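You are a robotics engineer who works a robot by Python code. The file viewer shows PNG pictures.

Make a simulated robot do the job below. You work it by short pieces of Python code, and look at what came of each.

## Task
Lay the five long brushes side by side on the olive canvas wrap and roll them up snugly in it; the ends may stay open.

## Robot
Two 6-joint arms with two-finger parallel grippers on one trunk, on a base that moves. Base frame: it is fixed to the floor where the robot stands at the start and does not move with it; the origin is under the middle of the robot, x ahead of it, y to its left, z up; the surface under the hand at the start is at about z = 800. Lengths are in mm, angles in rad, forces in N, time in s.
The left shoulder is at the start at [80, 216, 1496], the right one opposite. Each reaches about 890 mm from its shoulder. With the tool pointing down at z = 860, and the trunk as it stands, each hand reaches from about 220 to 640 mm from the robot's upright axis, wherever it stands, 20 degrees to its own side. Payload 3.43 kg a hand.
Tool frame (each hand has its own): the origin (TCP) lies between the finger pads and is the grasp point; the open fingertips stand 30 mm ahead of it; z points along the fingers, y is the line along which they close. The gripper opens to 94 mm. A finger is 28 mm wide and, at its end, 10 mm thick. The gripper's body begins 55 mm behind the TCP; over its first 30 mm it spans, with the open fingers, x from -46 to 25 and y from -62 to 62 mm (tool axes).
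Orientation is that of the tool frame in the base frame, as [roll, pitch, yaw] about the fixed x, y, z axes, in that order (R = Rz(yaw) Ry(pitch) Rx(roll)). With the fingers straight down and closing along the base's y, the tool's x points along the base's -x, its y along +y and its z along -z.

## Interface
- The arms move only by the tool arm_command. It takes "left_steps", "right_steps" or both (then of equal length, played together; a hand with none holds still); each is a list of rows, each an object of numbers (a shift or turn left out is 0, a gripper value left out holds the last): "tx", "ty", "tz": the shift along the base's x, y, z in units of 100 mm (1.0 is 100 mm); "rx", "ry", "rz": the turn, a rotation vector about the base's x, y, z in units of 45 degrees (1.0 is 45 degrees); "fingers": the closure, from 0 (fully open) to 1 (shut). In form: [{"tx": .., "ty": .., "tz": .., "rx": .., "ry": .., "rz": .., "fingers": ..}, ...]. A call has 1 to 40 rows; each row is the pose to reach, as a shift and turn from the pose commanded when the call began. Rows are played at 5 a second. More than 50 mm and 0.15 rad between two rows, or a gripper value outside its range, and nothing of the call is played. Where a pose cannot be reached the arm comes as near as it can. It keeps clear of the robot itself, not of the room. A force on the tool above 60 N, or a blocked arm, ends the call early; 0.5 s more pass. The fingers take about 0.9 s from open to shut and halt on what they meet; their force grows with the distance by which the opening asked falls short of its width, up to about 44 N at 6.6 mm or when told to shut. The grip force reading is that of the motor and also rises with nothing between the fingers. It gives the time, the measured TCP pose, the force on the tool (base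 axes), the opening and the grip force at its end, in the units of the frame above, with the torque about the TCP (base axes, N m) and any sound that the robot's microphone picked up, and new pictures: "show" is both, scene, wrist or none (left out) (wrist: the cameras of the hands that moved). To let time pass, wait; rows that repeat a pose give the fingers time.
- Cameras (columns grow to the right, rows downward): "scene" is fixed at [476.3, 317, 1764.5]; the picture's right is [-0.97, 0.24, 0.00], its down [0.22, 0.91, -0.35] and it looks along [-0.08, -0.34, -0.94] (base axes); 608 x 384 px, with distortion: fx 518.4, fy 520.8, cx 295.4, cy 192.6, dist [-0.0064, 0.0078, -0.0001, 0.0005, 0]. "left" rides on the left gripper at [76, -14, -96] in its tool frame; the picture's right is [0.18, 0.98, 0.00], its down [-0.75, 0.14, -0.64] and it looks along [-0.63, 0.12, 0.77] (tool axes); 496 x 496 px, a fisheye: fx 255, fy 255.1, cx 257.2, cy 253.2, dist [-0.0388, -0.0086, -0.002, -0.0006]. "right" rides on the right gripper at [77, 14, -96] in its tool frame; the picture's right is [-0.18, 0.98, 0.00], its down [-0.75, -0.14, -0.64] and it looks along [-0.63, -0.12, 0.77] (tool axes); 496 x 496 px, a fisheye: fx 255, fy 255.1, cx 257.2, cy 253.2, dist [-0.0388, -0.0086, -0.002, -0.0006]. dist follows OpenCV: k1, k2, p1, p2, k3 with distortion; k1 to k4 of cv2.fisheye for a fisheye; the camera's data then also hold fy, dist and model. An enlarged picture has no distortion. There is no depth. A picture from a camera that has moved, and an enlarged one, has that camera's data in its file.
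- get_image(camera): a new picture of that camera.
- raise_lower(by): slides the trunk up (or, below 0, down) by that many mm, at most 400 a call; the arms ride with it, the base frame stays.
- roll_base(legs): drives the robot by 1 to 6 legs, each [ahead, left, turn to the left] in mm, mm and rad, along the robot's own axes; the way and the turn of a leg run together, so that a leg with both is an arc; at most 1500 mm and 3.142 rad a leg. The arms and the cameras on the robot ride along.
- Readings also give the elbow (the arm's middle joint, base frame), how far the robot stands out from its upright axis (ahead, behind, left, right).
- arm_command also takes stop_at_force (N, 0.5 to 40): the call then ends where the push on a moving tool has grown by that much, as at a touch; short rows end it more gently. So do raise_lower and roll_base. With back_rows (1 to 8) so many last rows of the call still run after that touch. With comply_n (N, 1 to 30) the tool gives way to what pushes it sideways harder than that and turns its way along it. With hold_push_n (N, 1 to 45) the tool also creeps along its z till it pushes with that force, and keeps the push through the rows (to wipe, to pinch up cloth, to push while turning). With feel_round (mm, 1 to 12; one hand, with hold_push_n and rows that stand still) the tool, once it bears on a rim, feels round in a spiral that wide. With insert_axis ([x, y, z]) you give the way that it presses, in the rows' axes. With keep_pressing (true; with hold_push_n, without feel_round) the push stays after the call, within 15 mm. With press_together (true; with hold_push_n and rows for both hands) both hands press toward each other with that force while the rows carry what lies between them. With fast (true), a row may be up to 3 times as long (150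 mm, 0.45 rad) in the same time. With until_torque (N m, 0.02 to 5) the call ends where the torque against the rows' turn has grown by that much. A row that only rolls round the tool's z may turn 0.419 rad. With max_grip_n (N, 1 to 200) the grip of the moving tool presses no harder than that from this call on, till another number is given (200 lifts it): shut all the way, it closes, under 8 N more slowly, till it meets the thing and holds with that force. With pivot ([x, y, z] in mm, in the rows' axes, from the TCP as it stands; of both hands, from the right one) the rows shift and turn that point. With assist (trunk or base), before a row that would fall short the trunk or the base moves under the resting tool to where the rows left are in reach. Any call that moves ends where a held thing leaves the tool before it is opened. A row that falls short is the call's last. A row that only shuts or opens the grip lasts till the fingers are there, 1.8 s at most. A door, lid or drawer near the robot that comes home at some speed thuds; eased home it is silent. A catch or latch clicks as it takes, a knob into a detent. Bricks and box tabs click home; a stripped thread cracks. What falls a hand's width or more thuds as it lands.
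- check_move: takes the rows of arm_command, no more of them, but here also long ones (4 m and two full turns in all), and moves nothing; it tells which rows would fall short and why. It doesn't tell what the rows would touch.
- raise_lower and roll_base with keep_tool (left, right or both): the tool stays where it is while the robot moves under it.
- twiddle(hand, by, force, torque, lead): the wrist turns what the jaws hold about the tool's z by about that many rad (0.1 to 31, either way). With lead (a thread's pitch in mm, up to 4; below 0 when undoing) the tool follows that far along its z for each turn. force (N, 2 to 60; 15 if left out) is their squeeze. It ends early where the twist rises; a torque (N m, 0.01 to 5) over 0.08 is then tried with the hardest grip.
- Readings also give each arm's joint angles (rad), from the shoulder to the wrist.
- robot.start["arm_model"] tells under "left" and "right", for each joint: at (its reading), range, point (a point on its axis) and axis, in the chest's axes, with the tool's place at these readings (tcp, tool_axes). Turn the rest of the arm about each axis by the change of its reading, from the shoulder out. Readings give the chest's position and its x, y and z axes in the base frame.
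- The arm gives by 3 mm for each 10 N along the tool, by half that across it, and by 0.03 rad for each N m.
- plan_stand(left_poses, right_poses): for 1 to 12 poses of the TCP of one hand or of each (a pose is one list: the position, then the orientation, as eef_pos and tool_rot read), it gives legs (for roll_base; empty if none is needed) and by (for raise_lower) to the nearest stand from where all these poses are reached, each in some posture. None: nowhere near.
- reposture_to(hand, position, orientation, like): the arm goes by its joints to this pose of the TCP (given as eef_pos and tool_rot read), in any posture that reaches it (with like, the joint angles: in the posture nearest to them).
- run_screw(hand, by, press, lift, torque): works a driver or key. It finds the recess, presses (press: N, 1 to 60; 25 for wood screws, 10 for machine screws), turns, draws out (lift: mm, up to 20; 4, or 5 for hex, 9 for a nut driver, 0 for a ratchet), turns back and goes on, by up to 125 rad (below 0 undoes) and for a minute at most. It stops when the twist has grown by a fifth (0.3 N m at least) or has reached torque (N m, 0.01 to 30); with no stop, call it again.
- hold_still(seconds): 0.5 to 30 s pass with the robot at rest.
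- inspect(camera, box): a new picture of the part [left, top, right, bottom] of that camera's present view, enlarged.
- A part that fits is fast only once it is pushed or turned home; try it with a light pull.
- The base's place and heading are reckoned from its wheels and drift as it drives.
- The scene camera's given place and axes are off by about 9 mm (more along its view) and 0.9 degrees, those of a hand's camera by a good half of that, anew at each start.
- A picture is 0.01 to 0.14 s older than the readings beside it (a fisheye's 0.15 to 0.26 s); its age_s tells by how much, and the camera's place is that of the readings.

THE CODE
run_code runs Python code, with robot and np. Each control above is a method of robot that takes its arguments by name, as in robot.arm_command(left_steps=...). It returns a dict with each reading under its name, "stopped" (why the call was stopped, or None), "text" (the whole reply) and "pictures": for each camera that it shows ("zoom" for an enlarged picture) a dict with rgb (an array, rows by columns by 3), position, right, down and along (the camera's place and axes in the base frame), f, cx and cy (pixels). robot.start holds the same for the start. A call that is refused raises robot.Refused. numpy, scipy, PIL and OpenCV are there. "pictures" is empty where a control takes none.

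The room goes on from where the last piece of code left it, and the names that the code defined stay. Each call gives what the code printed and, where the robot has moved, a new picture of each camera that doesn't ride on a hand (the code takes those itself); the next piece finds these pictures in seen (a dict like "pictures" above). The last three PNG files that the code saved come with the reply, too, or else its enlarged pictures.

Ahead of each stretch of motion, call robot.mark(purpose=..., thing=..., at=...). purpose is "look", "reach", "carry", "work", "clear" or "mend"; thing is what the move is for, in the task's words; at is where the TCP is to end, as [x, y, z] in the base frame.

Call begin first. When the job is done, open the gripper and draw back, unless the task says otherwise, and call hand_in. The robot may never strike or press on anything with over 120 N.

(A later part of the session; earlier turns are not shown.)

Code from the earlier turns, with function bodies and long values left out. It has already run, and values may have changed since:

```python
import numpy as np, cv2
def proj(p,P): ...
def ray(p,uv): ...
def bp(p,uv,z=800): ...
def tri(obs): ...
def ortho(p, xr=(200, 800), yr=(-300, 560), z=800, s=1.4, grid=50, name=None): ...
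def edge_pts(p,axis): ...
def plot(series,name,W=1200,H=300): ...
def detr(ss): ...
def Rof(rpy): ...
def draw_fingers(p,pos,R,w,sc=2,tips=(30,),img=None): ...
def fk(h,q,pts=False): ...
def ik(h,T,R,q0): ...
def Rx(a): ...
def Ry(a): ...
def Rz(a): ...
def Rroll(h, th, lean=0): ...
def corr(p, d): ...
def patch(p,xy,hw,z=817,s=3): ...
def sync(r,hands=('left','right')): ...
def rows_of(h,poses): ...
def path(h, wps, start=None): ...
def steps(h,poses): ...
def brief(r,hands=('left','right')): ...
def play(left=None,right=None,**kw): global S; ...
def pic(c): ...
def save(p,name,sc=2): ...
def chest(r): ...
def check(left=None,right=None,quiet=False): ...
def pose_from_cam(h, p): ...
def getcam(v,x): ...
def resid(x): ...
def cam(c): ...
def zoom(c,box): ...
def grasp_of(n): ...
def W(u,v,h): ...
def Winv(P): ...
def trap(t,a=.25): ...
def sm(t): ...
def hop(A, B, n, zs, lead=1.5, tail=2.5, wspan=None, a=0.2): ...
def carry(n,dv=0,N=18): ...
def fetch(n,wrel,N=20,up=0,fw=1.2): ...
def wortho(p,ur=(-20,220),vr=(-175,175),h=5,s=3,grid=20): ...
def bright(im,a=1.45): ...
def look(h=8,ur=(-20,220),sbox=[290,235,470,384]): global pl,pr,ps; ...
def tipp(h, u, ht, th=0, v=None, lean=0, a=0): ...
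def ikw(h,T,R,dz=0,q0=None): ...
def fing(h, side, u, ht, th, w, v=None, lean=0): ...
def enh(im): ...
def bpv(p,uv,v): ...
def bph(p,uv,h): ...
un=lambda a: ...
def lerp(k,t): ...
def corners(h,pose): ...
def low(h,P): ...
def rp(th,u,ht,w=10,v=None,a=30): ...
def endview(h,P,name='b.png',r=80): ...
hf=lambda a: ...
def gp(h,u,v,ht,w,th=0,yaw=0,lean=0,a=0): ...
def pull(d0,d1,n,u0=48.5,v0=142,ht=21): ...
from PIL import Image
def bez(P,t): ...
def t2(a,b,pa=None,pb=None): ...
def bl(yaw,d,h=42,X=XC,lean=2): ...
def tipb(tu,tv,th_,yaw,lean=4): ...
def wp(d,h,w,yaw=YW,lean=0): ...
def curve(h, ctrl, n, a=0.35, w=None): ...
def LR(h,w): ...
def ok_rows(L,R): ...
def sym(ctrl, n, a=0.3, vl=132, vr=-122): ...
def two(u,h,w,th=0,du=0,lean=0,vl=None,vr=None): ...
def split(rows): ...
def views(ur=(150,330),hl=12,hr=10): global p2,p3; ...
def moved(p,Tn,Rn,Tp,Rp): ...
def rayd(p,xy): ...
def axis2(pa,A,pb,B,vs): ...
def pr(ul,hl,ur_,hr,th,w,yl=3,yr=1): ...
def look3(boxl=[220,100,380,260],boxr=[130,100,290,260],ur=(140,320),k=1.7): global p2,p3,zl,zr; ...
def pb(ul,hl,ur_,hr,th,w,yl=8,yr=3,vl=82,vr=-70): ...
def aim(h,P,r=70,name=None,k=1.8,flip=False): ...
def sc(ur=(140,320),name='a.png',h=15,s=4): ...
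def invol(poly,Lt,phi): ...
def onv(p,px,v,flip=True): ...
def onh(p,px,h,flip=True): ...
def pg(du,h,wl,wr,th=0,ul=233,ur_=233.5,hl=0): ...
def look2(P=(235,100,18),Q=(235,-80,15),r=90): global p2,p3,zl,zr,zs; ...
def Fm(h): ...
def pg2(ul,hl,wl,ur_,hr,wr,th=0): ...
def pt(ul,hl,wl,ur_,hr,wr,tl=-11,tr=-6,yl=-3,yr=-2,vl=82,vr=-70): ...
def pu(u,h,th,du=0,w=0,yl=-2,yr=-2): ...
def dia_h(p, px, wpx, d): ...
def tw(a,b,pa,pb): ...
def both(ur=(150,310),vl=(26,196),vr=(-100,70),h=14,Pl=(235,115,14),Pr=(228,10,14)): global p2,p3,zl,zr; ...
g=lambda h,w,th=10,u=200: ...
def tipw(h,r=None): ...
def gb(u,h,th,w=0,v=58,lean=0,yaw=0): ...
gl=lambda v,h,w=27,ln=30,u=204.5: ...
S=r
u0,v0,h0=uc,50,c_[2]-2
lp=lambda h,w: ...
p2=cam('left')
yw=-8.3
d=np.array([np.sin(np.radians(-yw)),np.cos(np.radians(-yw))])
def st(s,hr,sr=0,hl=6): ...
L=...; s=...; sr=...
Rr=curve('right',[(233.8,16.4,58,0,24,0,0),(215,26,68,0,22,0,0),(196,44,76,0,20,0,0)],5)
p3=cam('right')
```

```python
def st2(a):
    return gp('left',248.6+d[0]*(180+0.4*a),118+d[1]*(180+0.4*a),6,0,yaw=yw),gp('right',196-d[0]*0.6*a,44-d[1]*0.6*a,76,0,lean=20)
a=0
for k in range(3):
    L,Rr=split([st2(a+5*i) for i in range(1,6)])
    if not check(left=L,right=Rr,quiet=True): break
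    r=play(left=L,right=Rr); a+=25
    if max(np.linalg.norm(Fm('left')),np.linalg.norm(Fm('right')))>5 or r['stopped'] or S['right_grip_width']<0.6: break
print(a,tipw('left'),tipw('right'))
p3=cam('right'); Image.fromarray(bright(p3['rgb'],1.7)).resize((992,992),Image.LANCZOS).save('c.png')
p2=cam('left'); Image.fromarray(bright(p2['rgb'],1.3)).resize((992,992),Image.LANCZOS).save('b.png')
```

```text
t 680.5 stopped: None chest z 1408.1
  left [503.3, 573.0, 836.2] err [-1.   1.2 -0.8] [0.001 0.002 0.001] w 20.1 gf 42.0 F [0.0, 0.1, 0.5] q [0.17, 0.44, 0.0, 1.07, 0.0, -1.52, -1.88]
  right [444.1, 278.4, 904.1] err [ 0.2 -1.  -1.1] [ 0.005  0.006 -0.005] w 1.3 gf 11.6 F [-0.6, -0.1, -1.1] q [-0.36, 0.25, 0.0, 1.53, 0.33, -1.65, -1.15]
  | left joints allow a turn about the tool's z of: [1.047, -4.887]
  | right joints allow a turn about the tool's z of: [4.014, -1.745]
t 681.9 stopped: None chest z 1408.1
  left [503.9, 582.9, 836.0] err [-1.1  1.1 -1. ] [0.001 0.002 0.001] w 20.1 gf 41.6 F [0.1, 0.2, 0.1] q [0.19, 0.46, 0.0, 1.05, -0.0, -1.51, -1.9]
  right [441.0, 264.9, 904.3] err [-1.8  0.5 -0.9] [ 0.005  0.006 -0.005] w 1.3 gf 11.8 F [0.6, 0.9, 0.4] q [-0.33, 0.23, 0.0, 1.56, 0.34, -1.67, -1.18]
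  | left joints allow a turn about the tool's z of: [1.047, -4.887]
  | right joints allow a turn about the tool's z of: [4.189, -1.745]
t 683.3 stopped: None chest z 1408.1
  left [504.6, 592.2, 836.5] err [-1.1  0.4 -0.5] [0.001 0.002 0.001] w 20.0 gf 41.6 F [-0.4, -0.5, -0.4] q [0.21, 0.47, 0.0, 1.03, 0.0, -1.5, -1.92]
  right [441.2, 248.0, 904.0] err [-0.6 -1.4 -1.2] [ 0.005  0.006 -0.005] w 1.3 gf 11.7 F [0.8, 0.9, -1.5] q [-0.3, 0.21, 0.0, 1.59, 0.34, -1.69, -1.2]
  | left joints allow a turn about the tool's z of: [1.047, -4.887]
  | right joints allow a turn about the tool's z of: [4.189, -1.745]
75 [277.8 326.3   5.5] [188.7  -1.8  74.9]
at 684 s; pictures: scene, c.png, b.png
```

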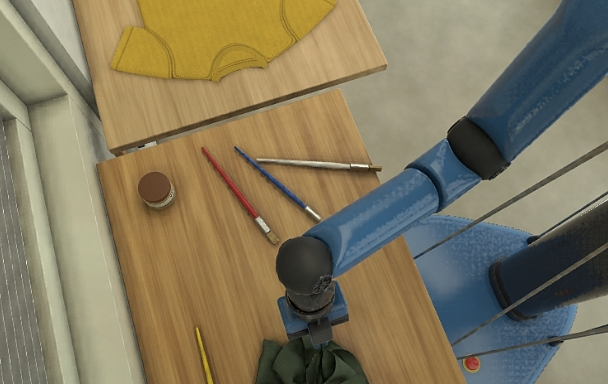

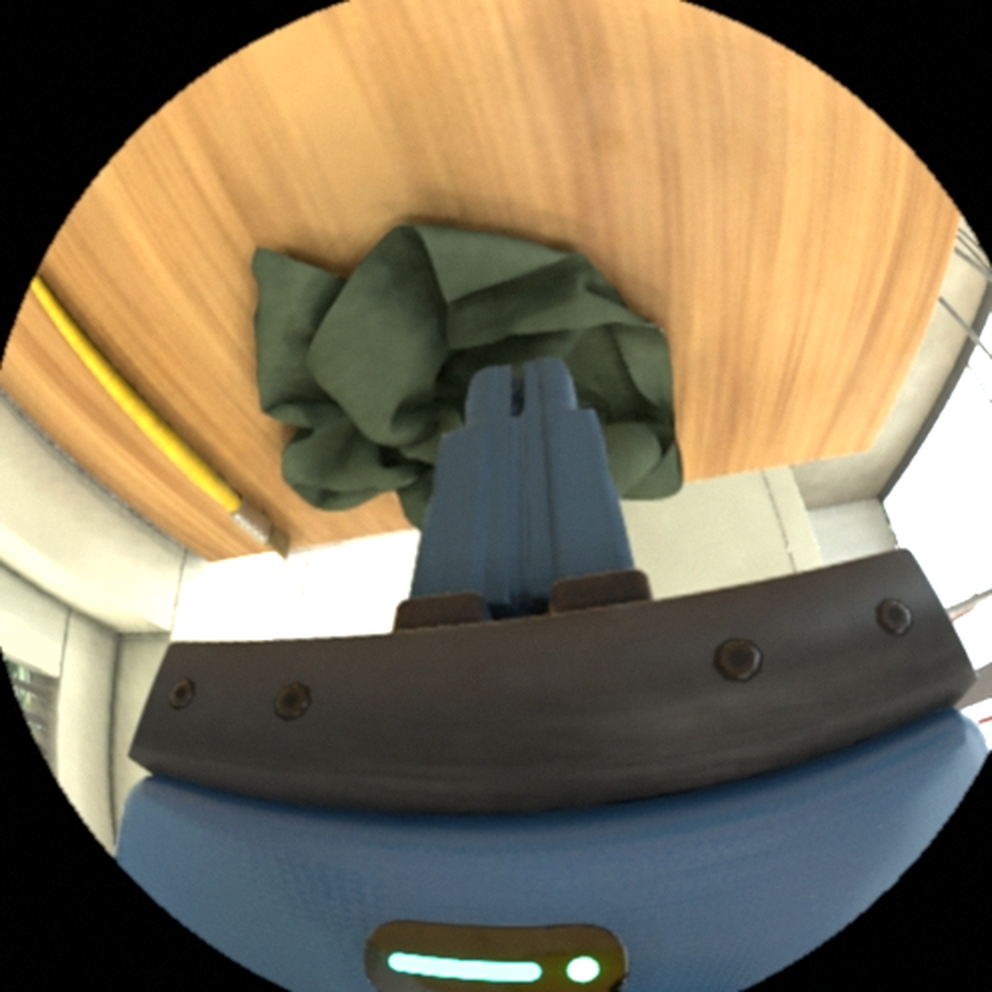

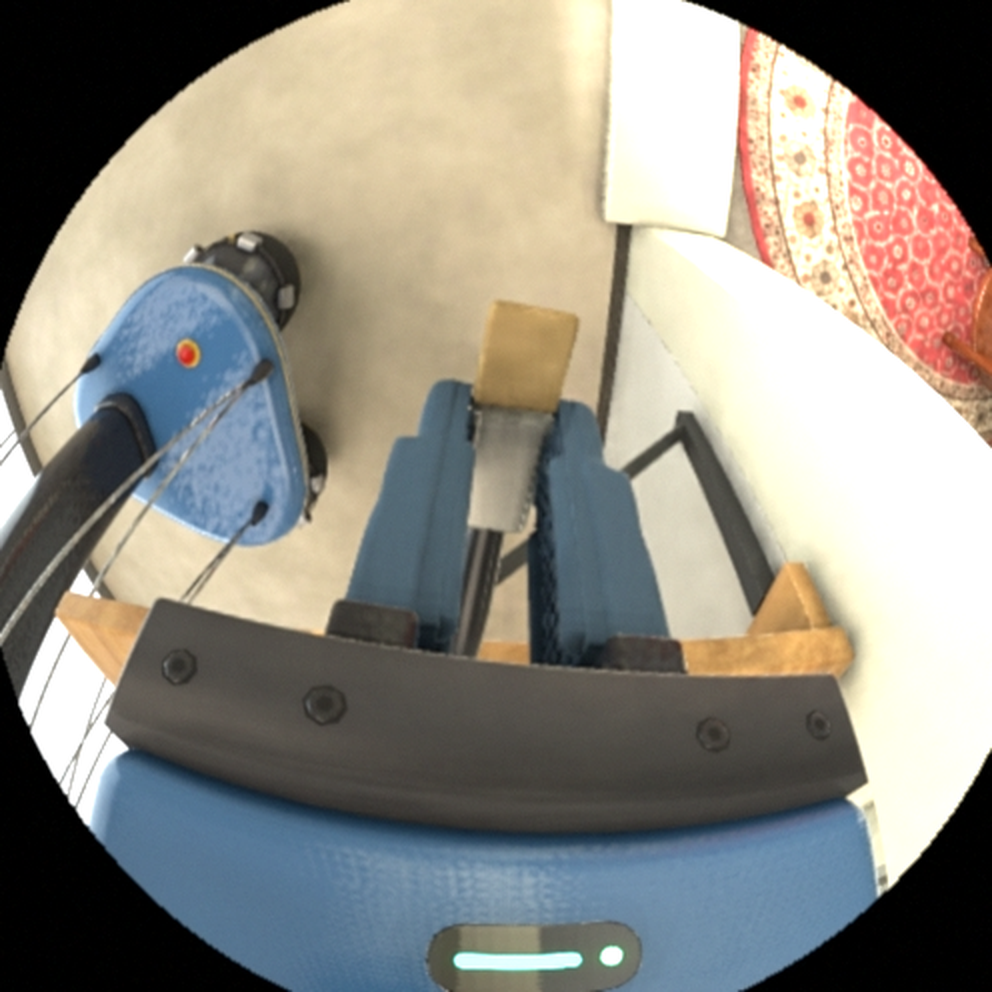

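```python
for k in range(2):
    v1=-0.5-40*k
    Rr=[gp('right',189.5-2*k-0.4*i,v1-8*i,76,0,lean=20-1.2*(5*k+i)) for i in range(1,6)]
    r=play(right=Rr)
    if np.linalg.norm(Fm('right'))>4: break
print(tipw('right'),S['left_grip_width'],Fm('left'))
p3=cam('right'); Image.fromarray(bright(p3['rgb'],1.7)).resize((992,992),Image.LANCZOS).save('c.png')
zs=zoom('scene',[190,204,400,384]); Image.fromarray(wortho(zs,ur=(60,400),vr=(-200,120),h=8,s=2.8,grid=20)).save('a.png')
```

```text
t 684.9 stopped: None chest z 1408.1
  right [442.4, 211.5, 905.2] err [-0.2 -0.9 -0.9] [ 0.003  0.005 -0.002] w 1.3 gf 12.0 F [-0.3, -0.2, -0.5] q [-0.26, 0.2, 0.0, 1.63, 0.24, -1.76, -1.25]
  | right joints allow a turn about the tool's z of: [4.189, -1.745]
t 686.4 stopped: None chest z 1408.1
  right [441.8, 173.9, 907.1] err [-1.5 -1.6  0.4] [ 0.002  0.005 -0.005] w 1.3 gf 11.9 F [-0.4, 0.0, -0.4] q [-0.23, 0.18, 0.0, 1.67, 0.14, -1.82, -1.3]
  | right joints allow a turn about the tool's z of: [4.189, -1.571]
[183.7 -81.9  76.4] 20.0 [-1.1 -0.1 -0.1]
at 686 s; pictures: scene, c.png, a.png
```

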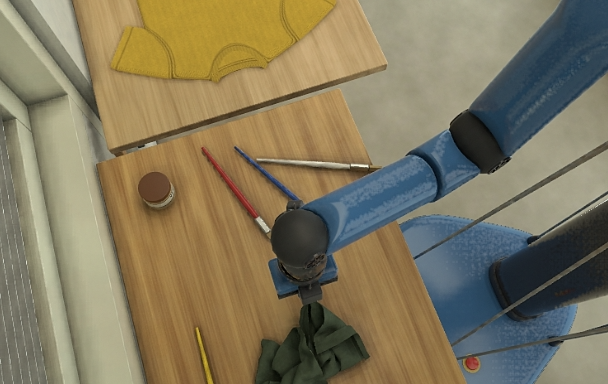

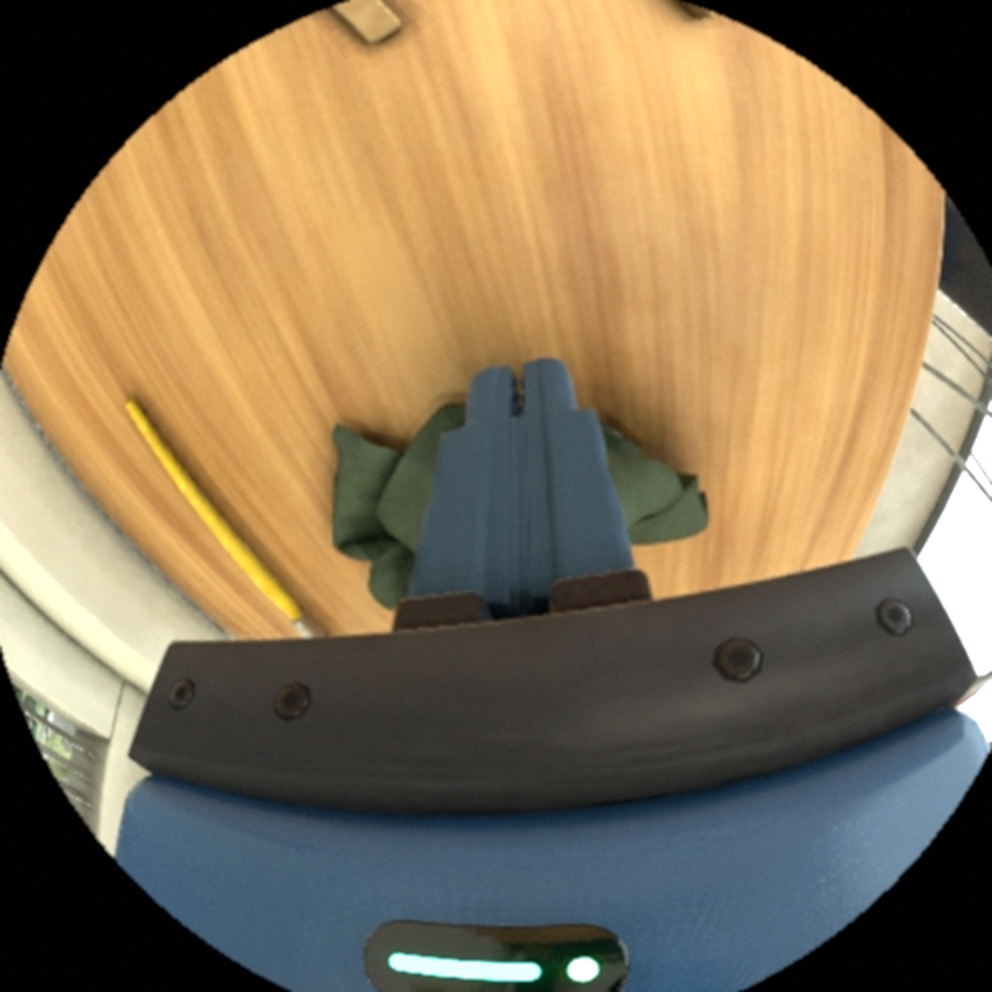

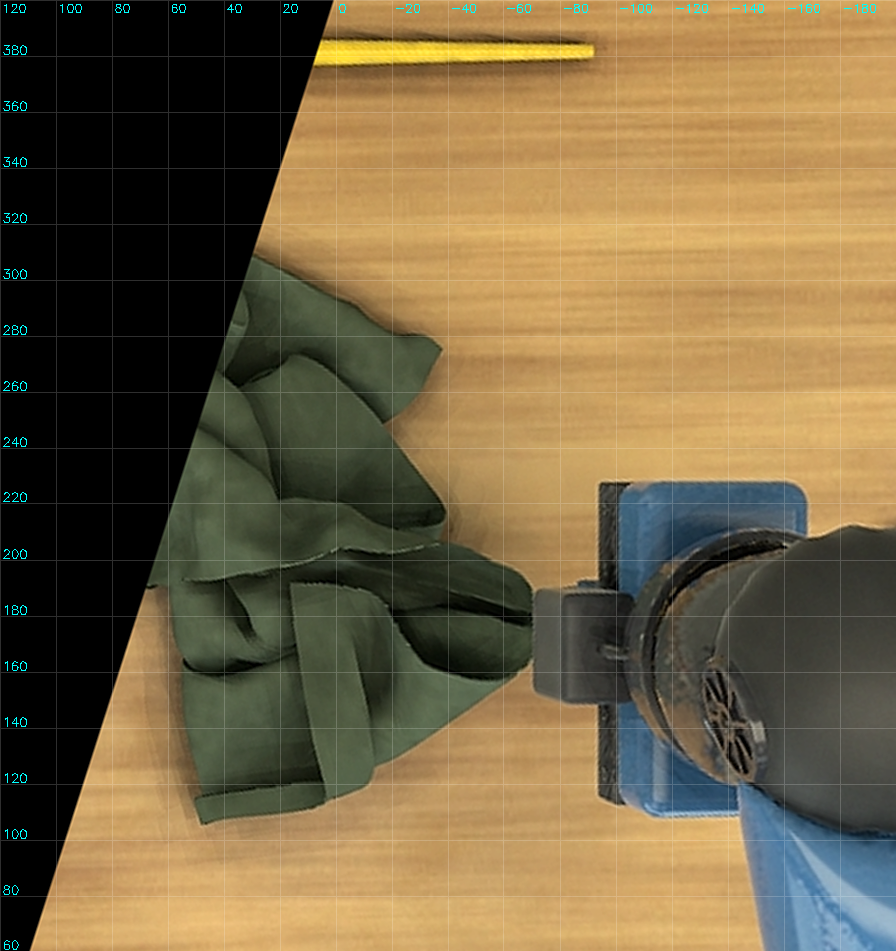

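```python
robot.mark(purpose='mend',thing='black long brush',at=gp('left',408,122,5,0,th=-20)[0].round(0).tolist())
L=curve('left',[(278,326,6,-8.3,0,0,0),(290,330,60,-6,0,0,0),(370,290,55,0,0,-18,0),(406,170,50,0,0,-20,0),(408,122,36,0,0,-20,0)],14)
if check(left=L): r=play(left=L)
print(tipw('left'))
zs=zoom('scene',[130,274,240,384]); Image.fromarray(zs['rgb']).save('a.png')
zr=aim('right',(405,-70,55),60,'c.png',1.5); zl=aim('left',(405,120,40),80,'b.png',1.3)
```

```text
check 14 [(30.3, 0.058)] every row is in reach
t 689.6 stopped: None chest z 1408.1
  left [641.3, 399.4, 866.4] err [1.8 1.9 1.2] [-0.002  0.001 -0.002] w 20.0 gf 41.6 F [-0.4, 0.1, 0.0] q [-0.18, 0.66, 0.0, 0.76, -0.06, -1.08, -1.38]
  | left joints allow a turn about the tool's z of: [1.571, -4.363]
[409.9 123.7  37.2]
at 690 s; pictures: scene, a.png, c.png, b.png
```

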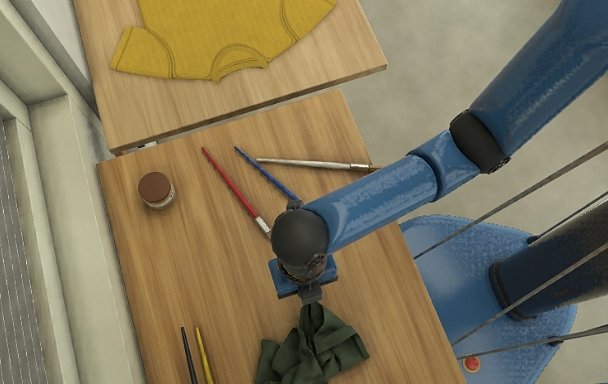

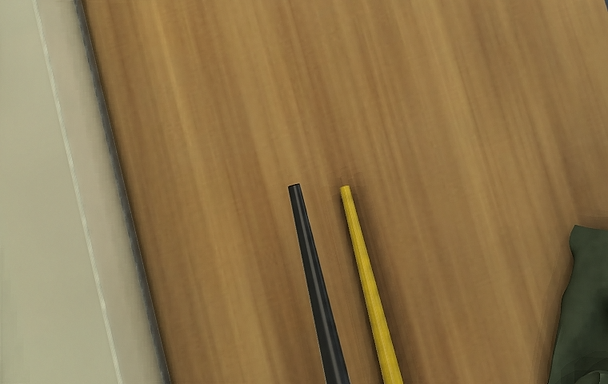

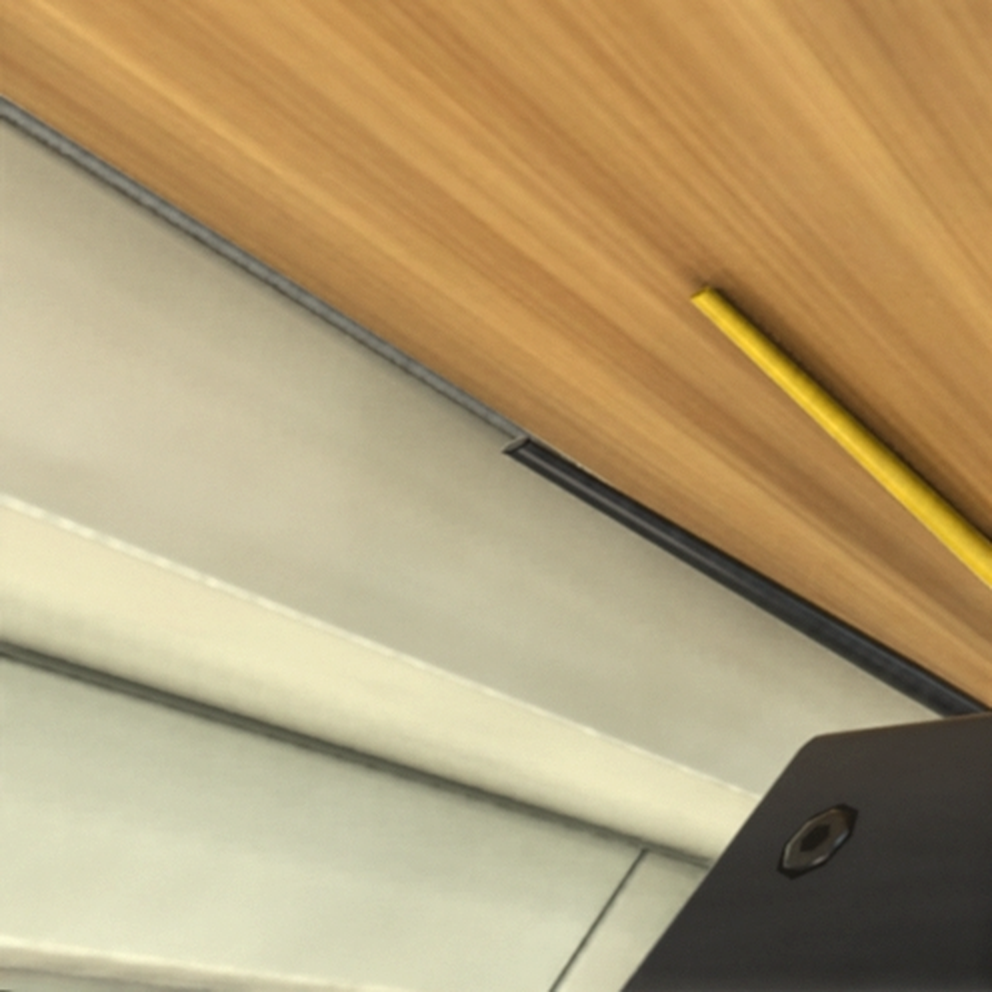

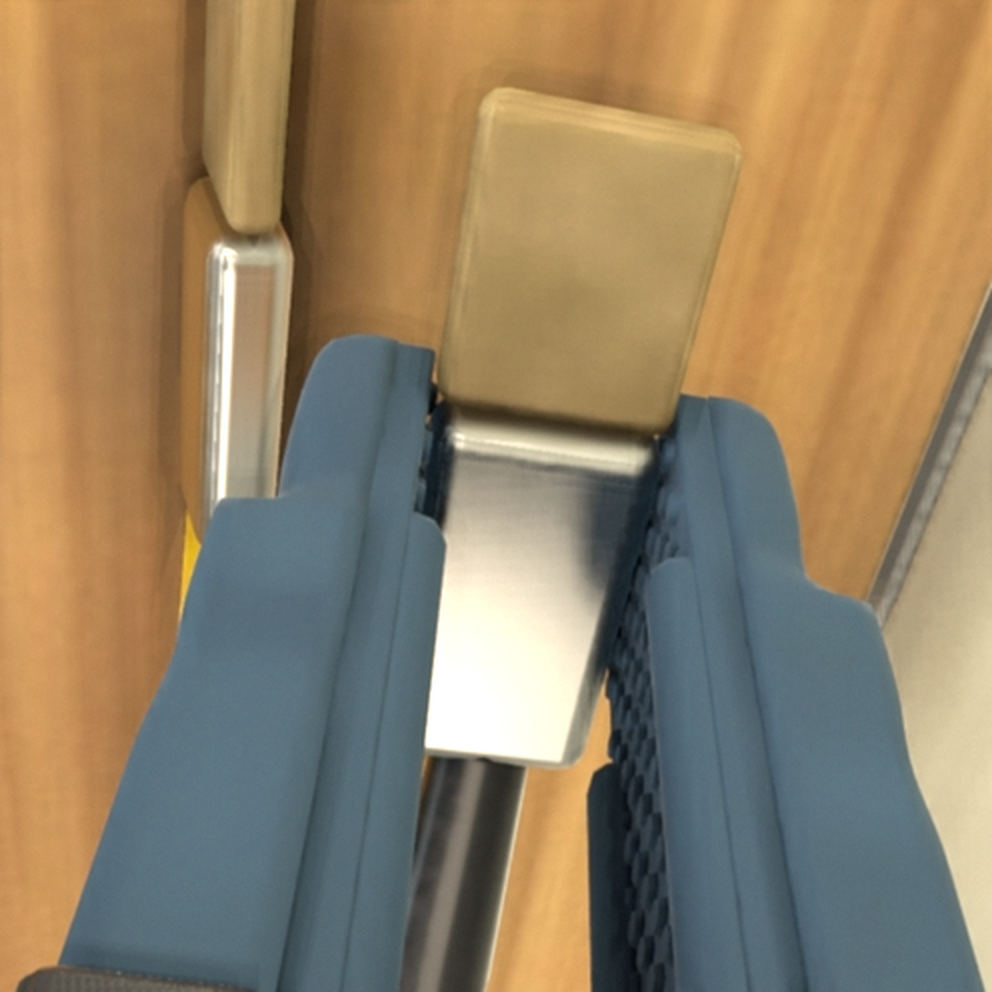

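```python
X,res=t2(zs,zr,(295,185),(515/2*2,445/2*2)) if False else (None,None)
robot.mark(purpose='mend',thing='black long brush',at=gp('left',351,124,4,0,lean=-4)[0].round(0).tolist())
L=curve('left',[(408,122,36,0,0,-20,0),(365,124,38,0,-3,-5,0),(351,124,24,0,-4,0,0),(351,124,8,0,-4,0,0)],7)
L+=[gp('left',351,124,4.5,0,lean=-4),gp('left',351,124,3.5,0,lean=-4)]
if check(left=L,quiet=True): r=play(left=L)
print(tipw('left'))
zr=aim('right',(351,-70,8),70,'c.png',1.5); zl=aim('left',(351,124,6),80,'b.png',1.3)
```

```text
check 9 [(12.1, 0.091)] left hand would fall short: row 7, 8, 9 (row 7: the arm is stretched; short by 6.0 mm and 0.0 rad; the last pose is in reach with the trunk moved by -150.0 mm; with assist the robot looks for a place from which the rows are in reach)
[409.9 123.7  37.2]
at 690 s; pictures: scene, c.png, b.png
```

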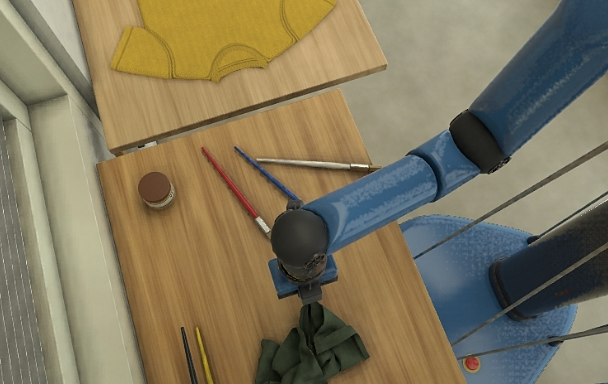

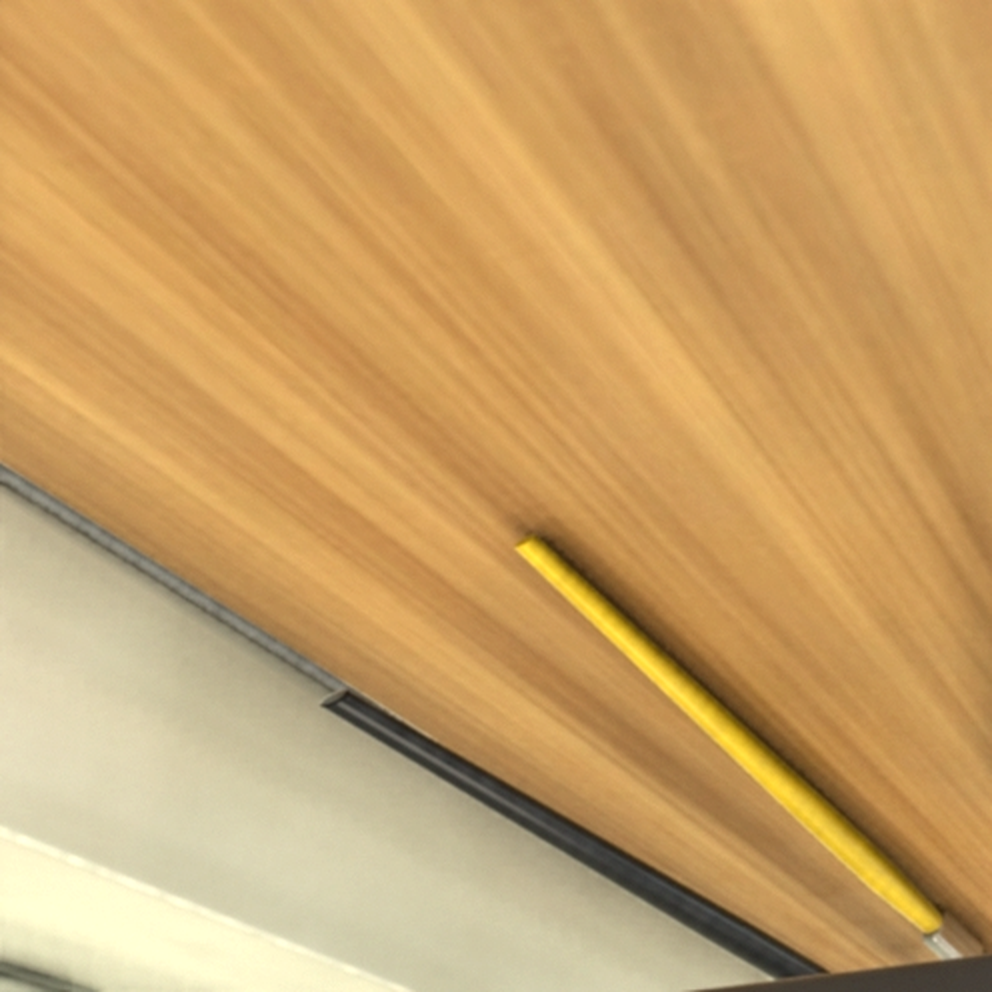

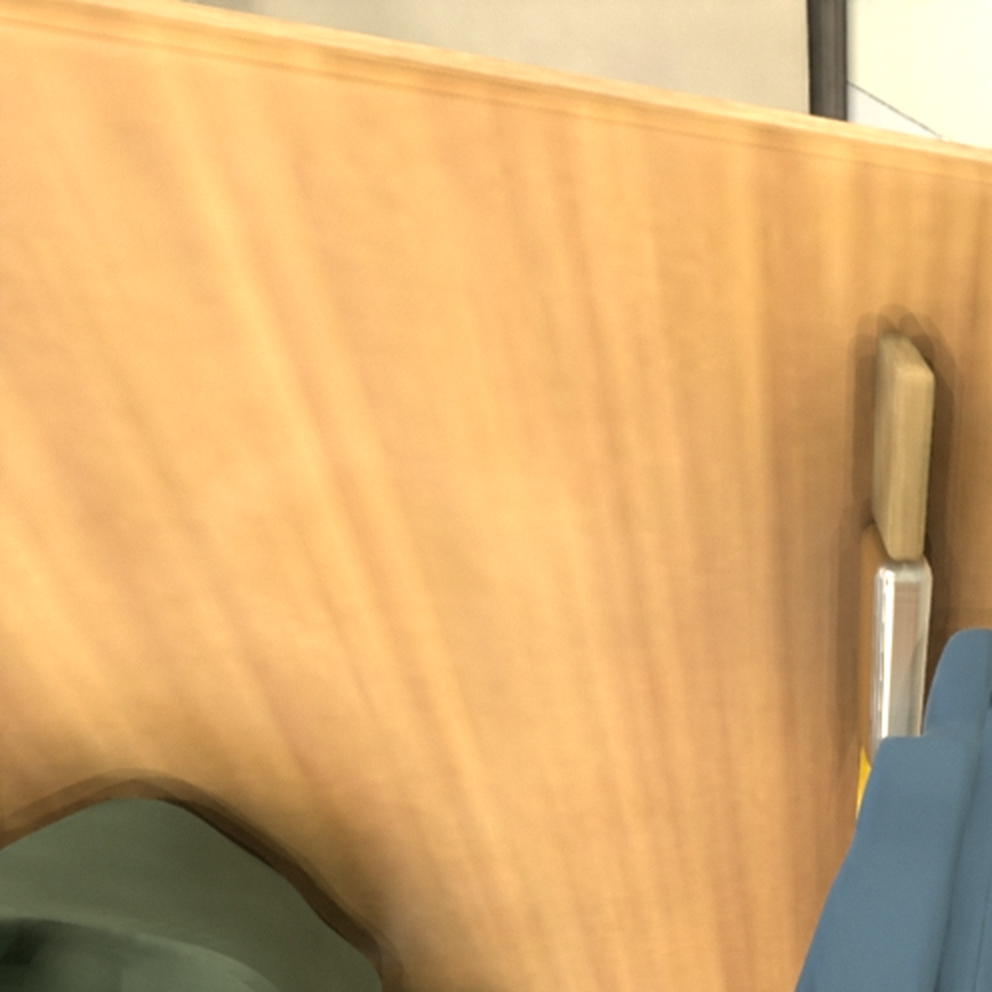

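```python
L=curve('left',[(408,122,36,0,0,-20,0),(365,124,38,0,-3,-10,0),(353,124,24,0,-4,-8,0),(353,124,10,0,-4,-8,0)],7)
L+=[gp('left',353,124,6.5,0,lean=-4,th=-8),gp('left',353,124,5,0,lean=-4,th=-8)]
print(low('left',L[-1:]))
if check(left=L,quiet=True): r=play(left=L)
print(tipw('left'))
zr=aim('right',(351,-70,8),70,'c.png',1.5); zl=aim('left',(351,124,6),80,'b.png',1.3)
```

```text
[3.1]
t 691.7 stopped: None chest z 1408.1
  left [589.9, 394.6, 834.7] err [-0.8  0.9 -0.9] [-0.002 -0.006  0.   ] w 20.0 gf 41.7 F [0.2, 0.4, -0.3] q [-0.21, 0.65, 0.0, 0.7, -0.1, -1.23, -1.33]
  | left joints allow a turn about the tool's z of: [1.571, -4.189]
[352.4 124.9   4.1]
at 692 s; pictures: scene, c.png, b.png
```

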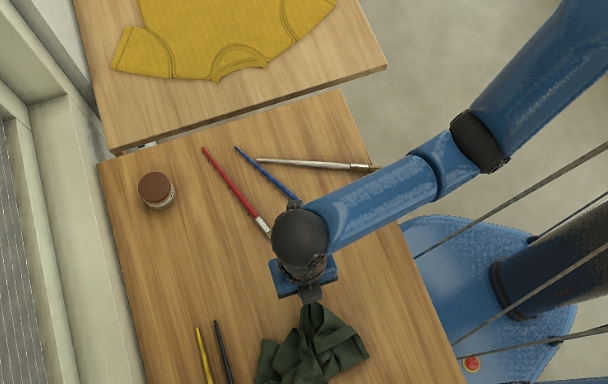

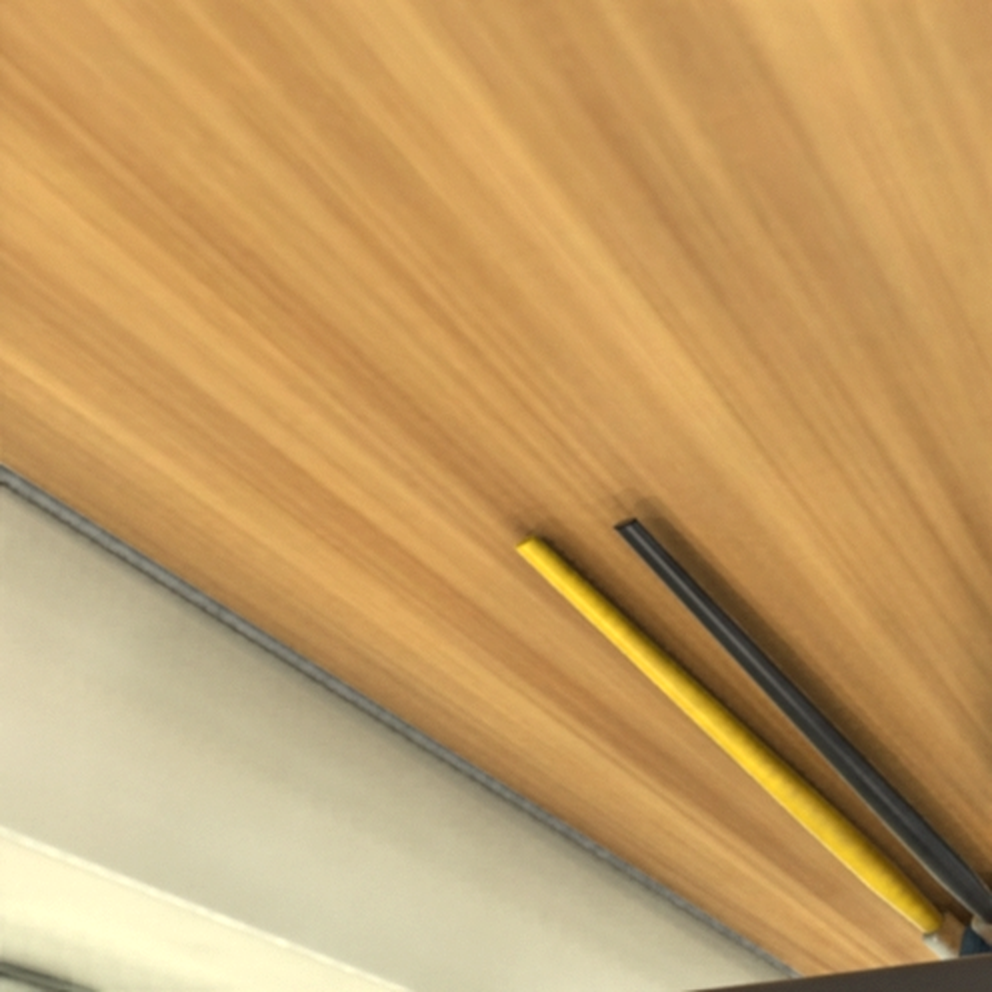

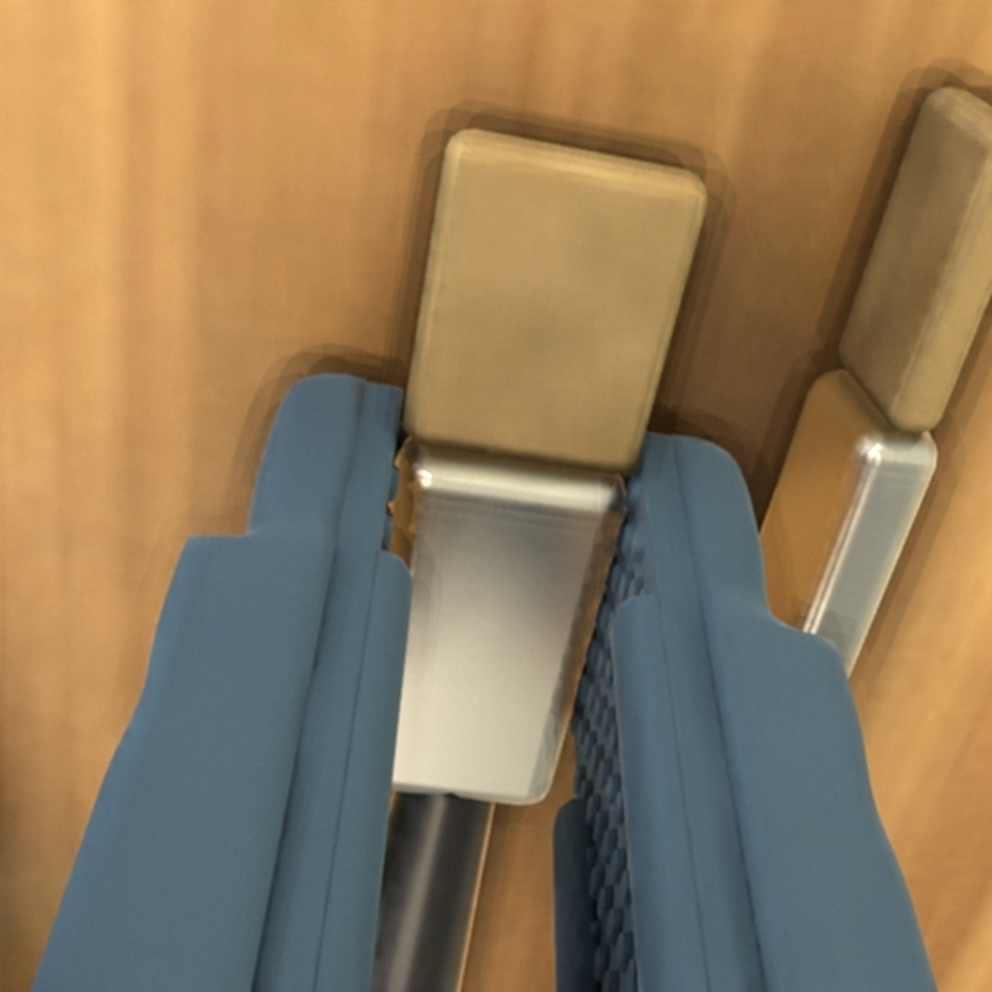

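```python
r=play(left=[gp('left',353,124,4.5,27,lean=-4,th=-8)]*2)
robot.mark(purpose='mend',thing='olive canvas wrap',at=gp('left',215,150,75,60,lean=5)[0].round(0).tolist())
L=curve('left',[(353,124,4.5,0,-4,-8,27),(350,126,70,0,-2,-8,30),(270,145,90,0,4,-8,60),(215,150,80,0,5,-8,80)],9)
if check(left=L,quiet=True): r=play(left=L)
p2=cam('left'); zs=zoom('scene',[230,274,400,384])
Image.fromarray(np.hstack([wortho(p2,ur=(80,340),vr=(-40,170),h=10,s=3.6,grid=20),wortho(zs,ur=(80,340),vr=(-100,100),h=10,s=3.6,grid=20)])).save('a.png')
zl=aim('left',(215,60,10),120,'b.png',1.7); Image.fromarray(bright(zs['rgb'],1.7)).resize((1216,768),Image.LANCZOS).save('c.png')
```

```text
t 692.7 stopped: None chest z 1408.1
  left [589.9, 394.2, 834.2] err [-0.8  0.5 -0.9] [0.002 0.003 0.002] w 27.2 gf 0.1 F [0.5, -0.4, -0.6] q [-0.21, 0.66, 0.0, 0.68, -0.1, -1.23, -1.33]
  | left joints allow a turn about the tool's z of: [1.571, -4.189]
t 694.9 stopped: None chest z 1408.1
  left [449.0, 414.1, 909.3] err [-1.8  0.1 -1.3] [ 0.002 -0.    -0.002] w 80.3 gf 0.0 F [0.2, -0.1, -0.3] q [-0.12, 0.15, 0.0, 1.72, 0.07, -1.72, -1.44]
  | left joints allow a turn about the tool's z of: [1.571, -4.363]
at 695 s; pictures: scene, a.png, b.png, c.png
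```

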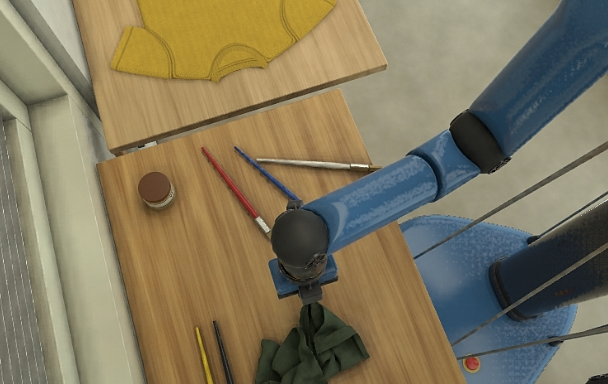

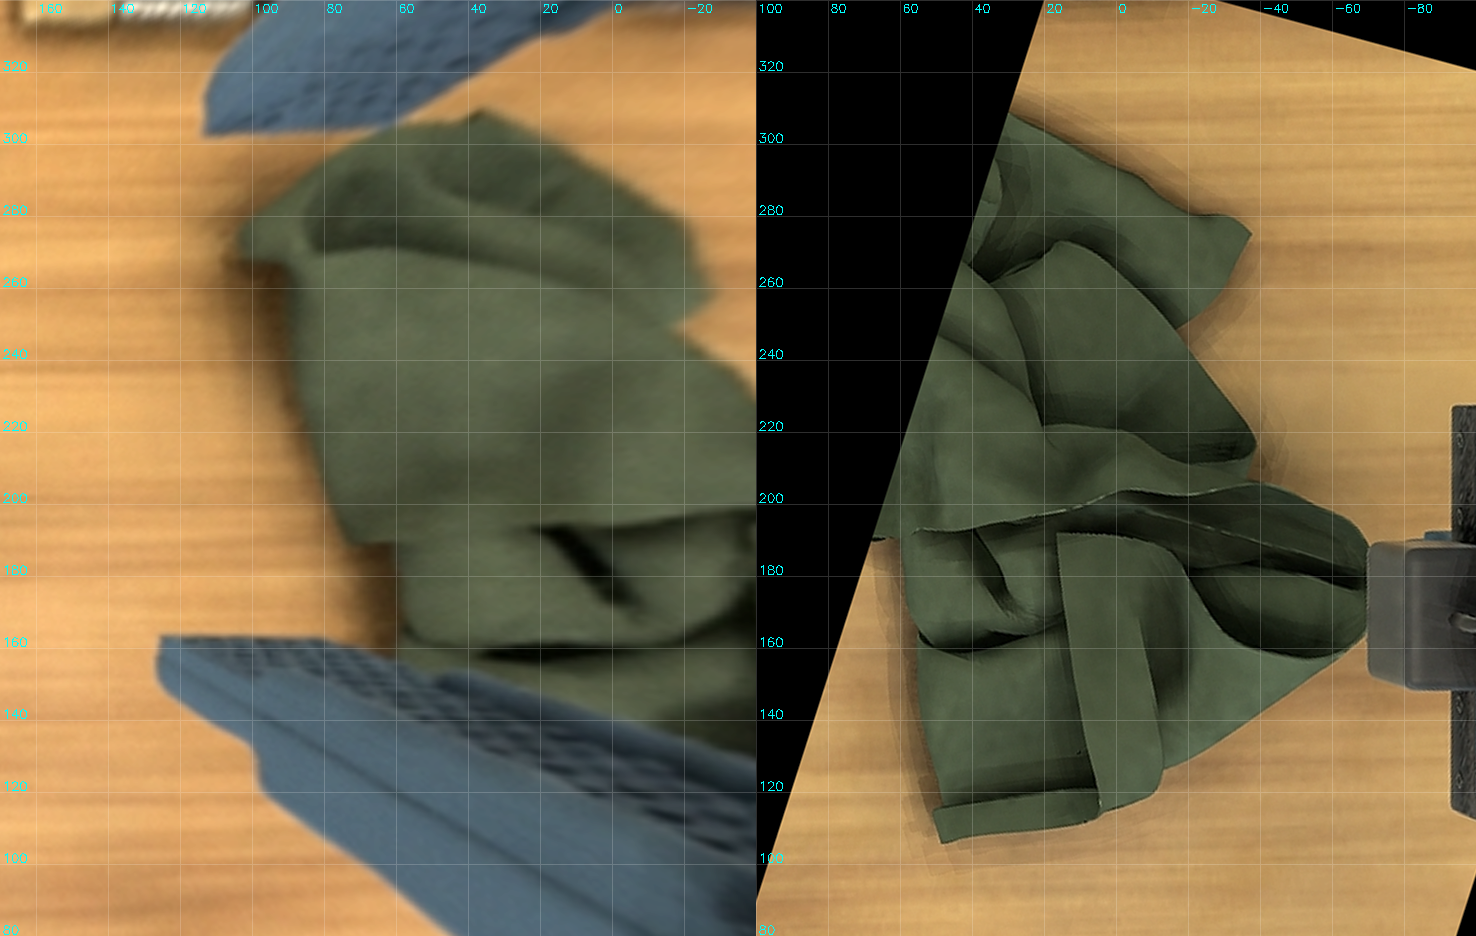

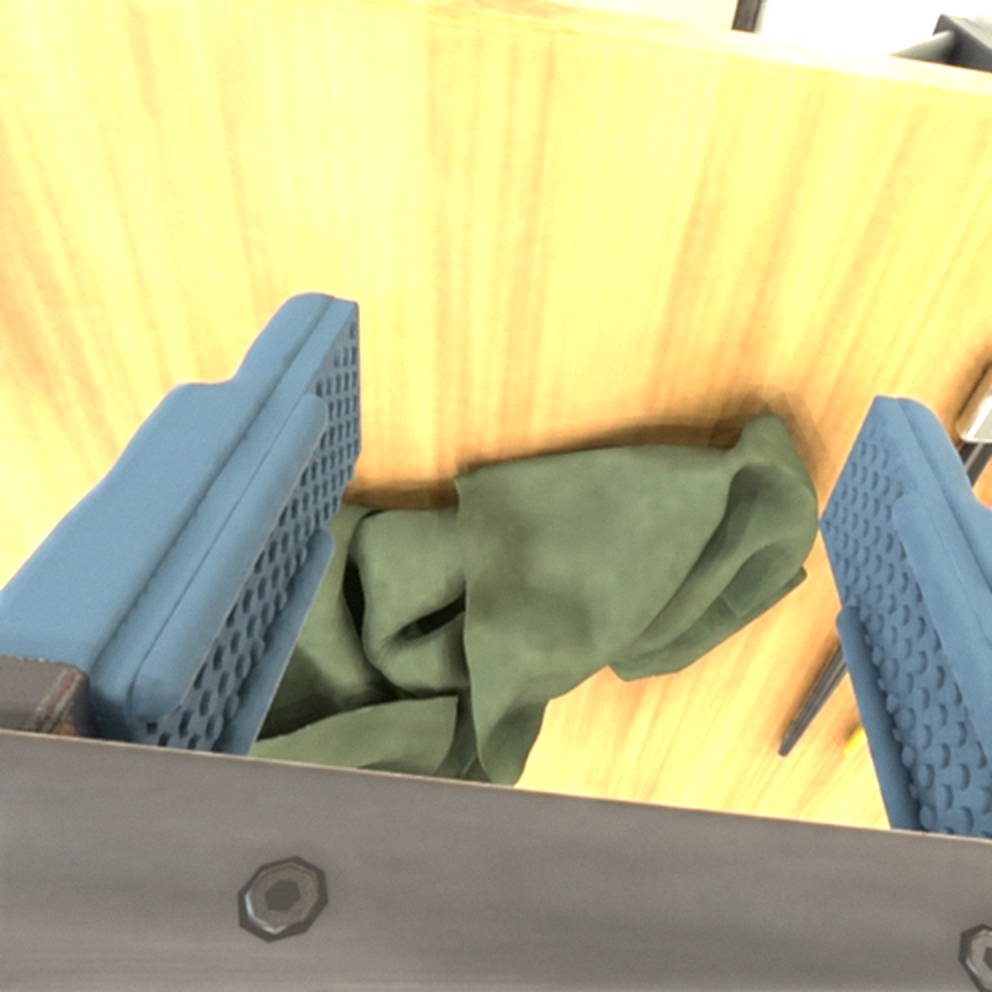

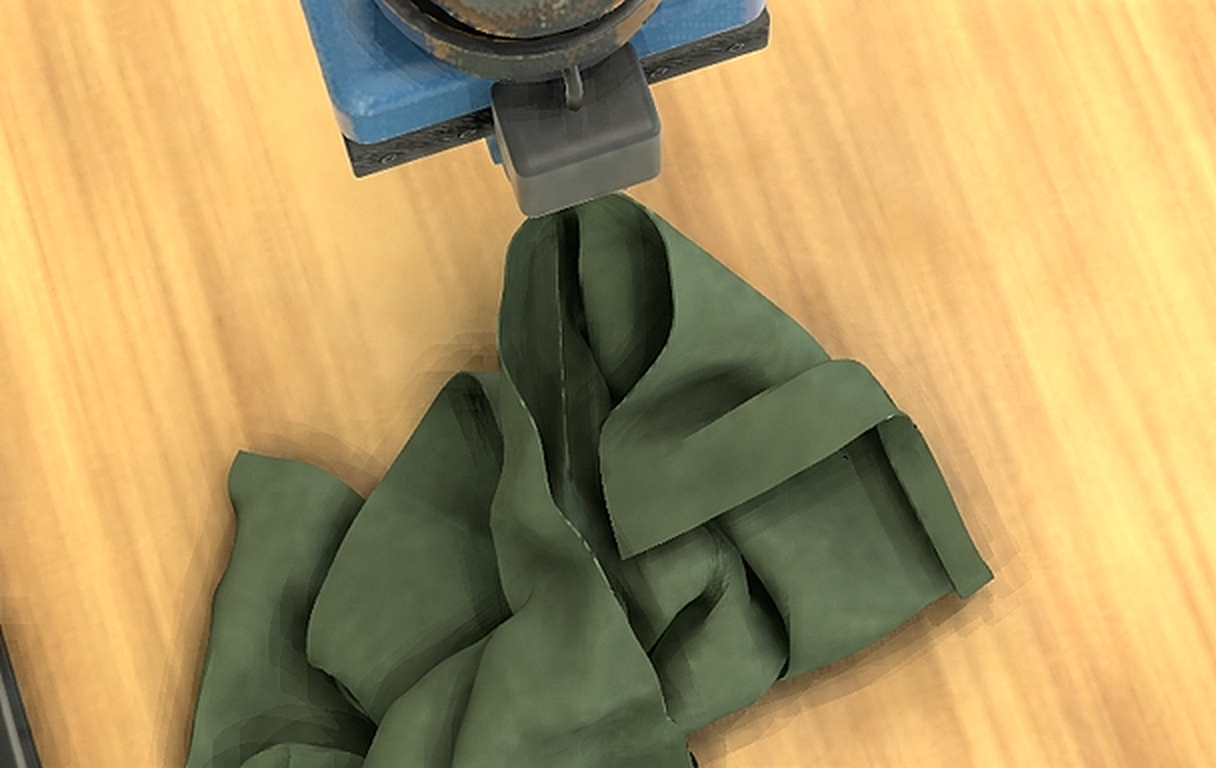

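```python
robot.mark(purpose='mend',thing='olive canvas wrap',at=gp('left',205,66,4,28)[0].round(0).tolist())
zl1=zl
L=curve('left',[(215,150,80,0,5,-8,80),(212,135,50,0,18,-2,66),(210,112,28,0,28,0,60)],6)
if check(left=L,quiet=True): r=play(left=L)
zl=aim('left',(222,72,10),75,'b.png',1.9)
print(Winv(zl['position']))
```

```text
t 697.0 stopped: None chest z 1408.1
  left [451.7, 389.0, 854.0] err [-0.3  1.5 -1.5] [-0.001 -0.004  0.004] w 63.8 gf 0.0 F [0.3, 0.3, -0.2] q [0.01, 0.21, 0.0, 1.4, 0.49, -1.6, -1.56]
  | left joints allow a turn about the tool's z of: [1.396, -4.538]
[196.52514573 232.47423012  95.82941974]
at 697 s; pictures: scene, b.png
```

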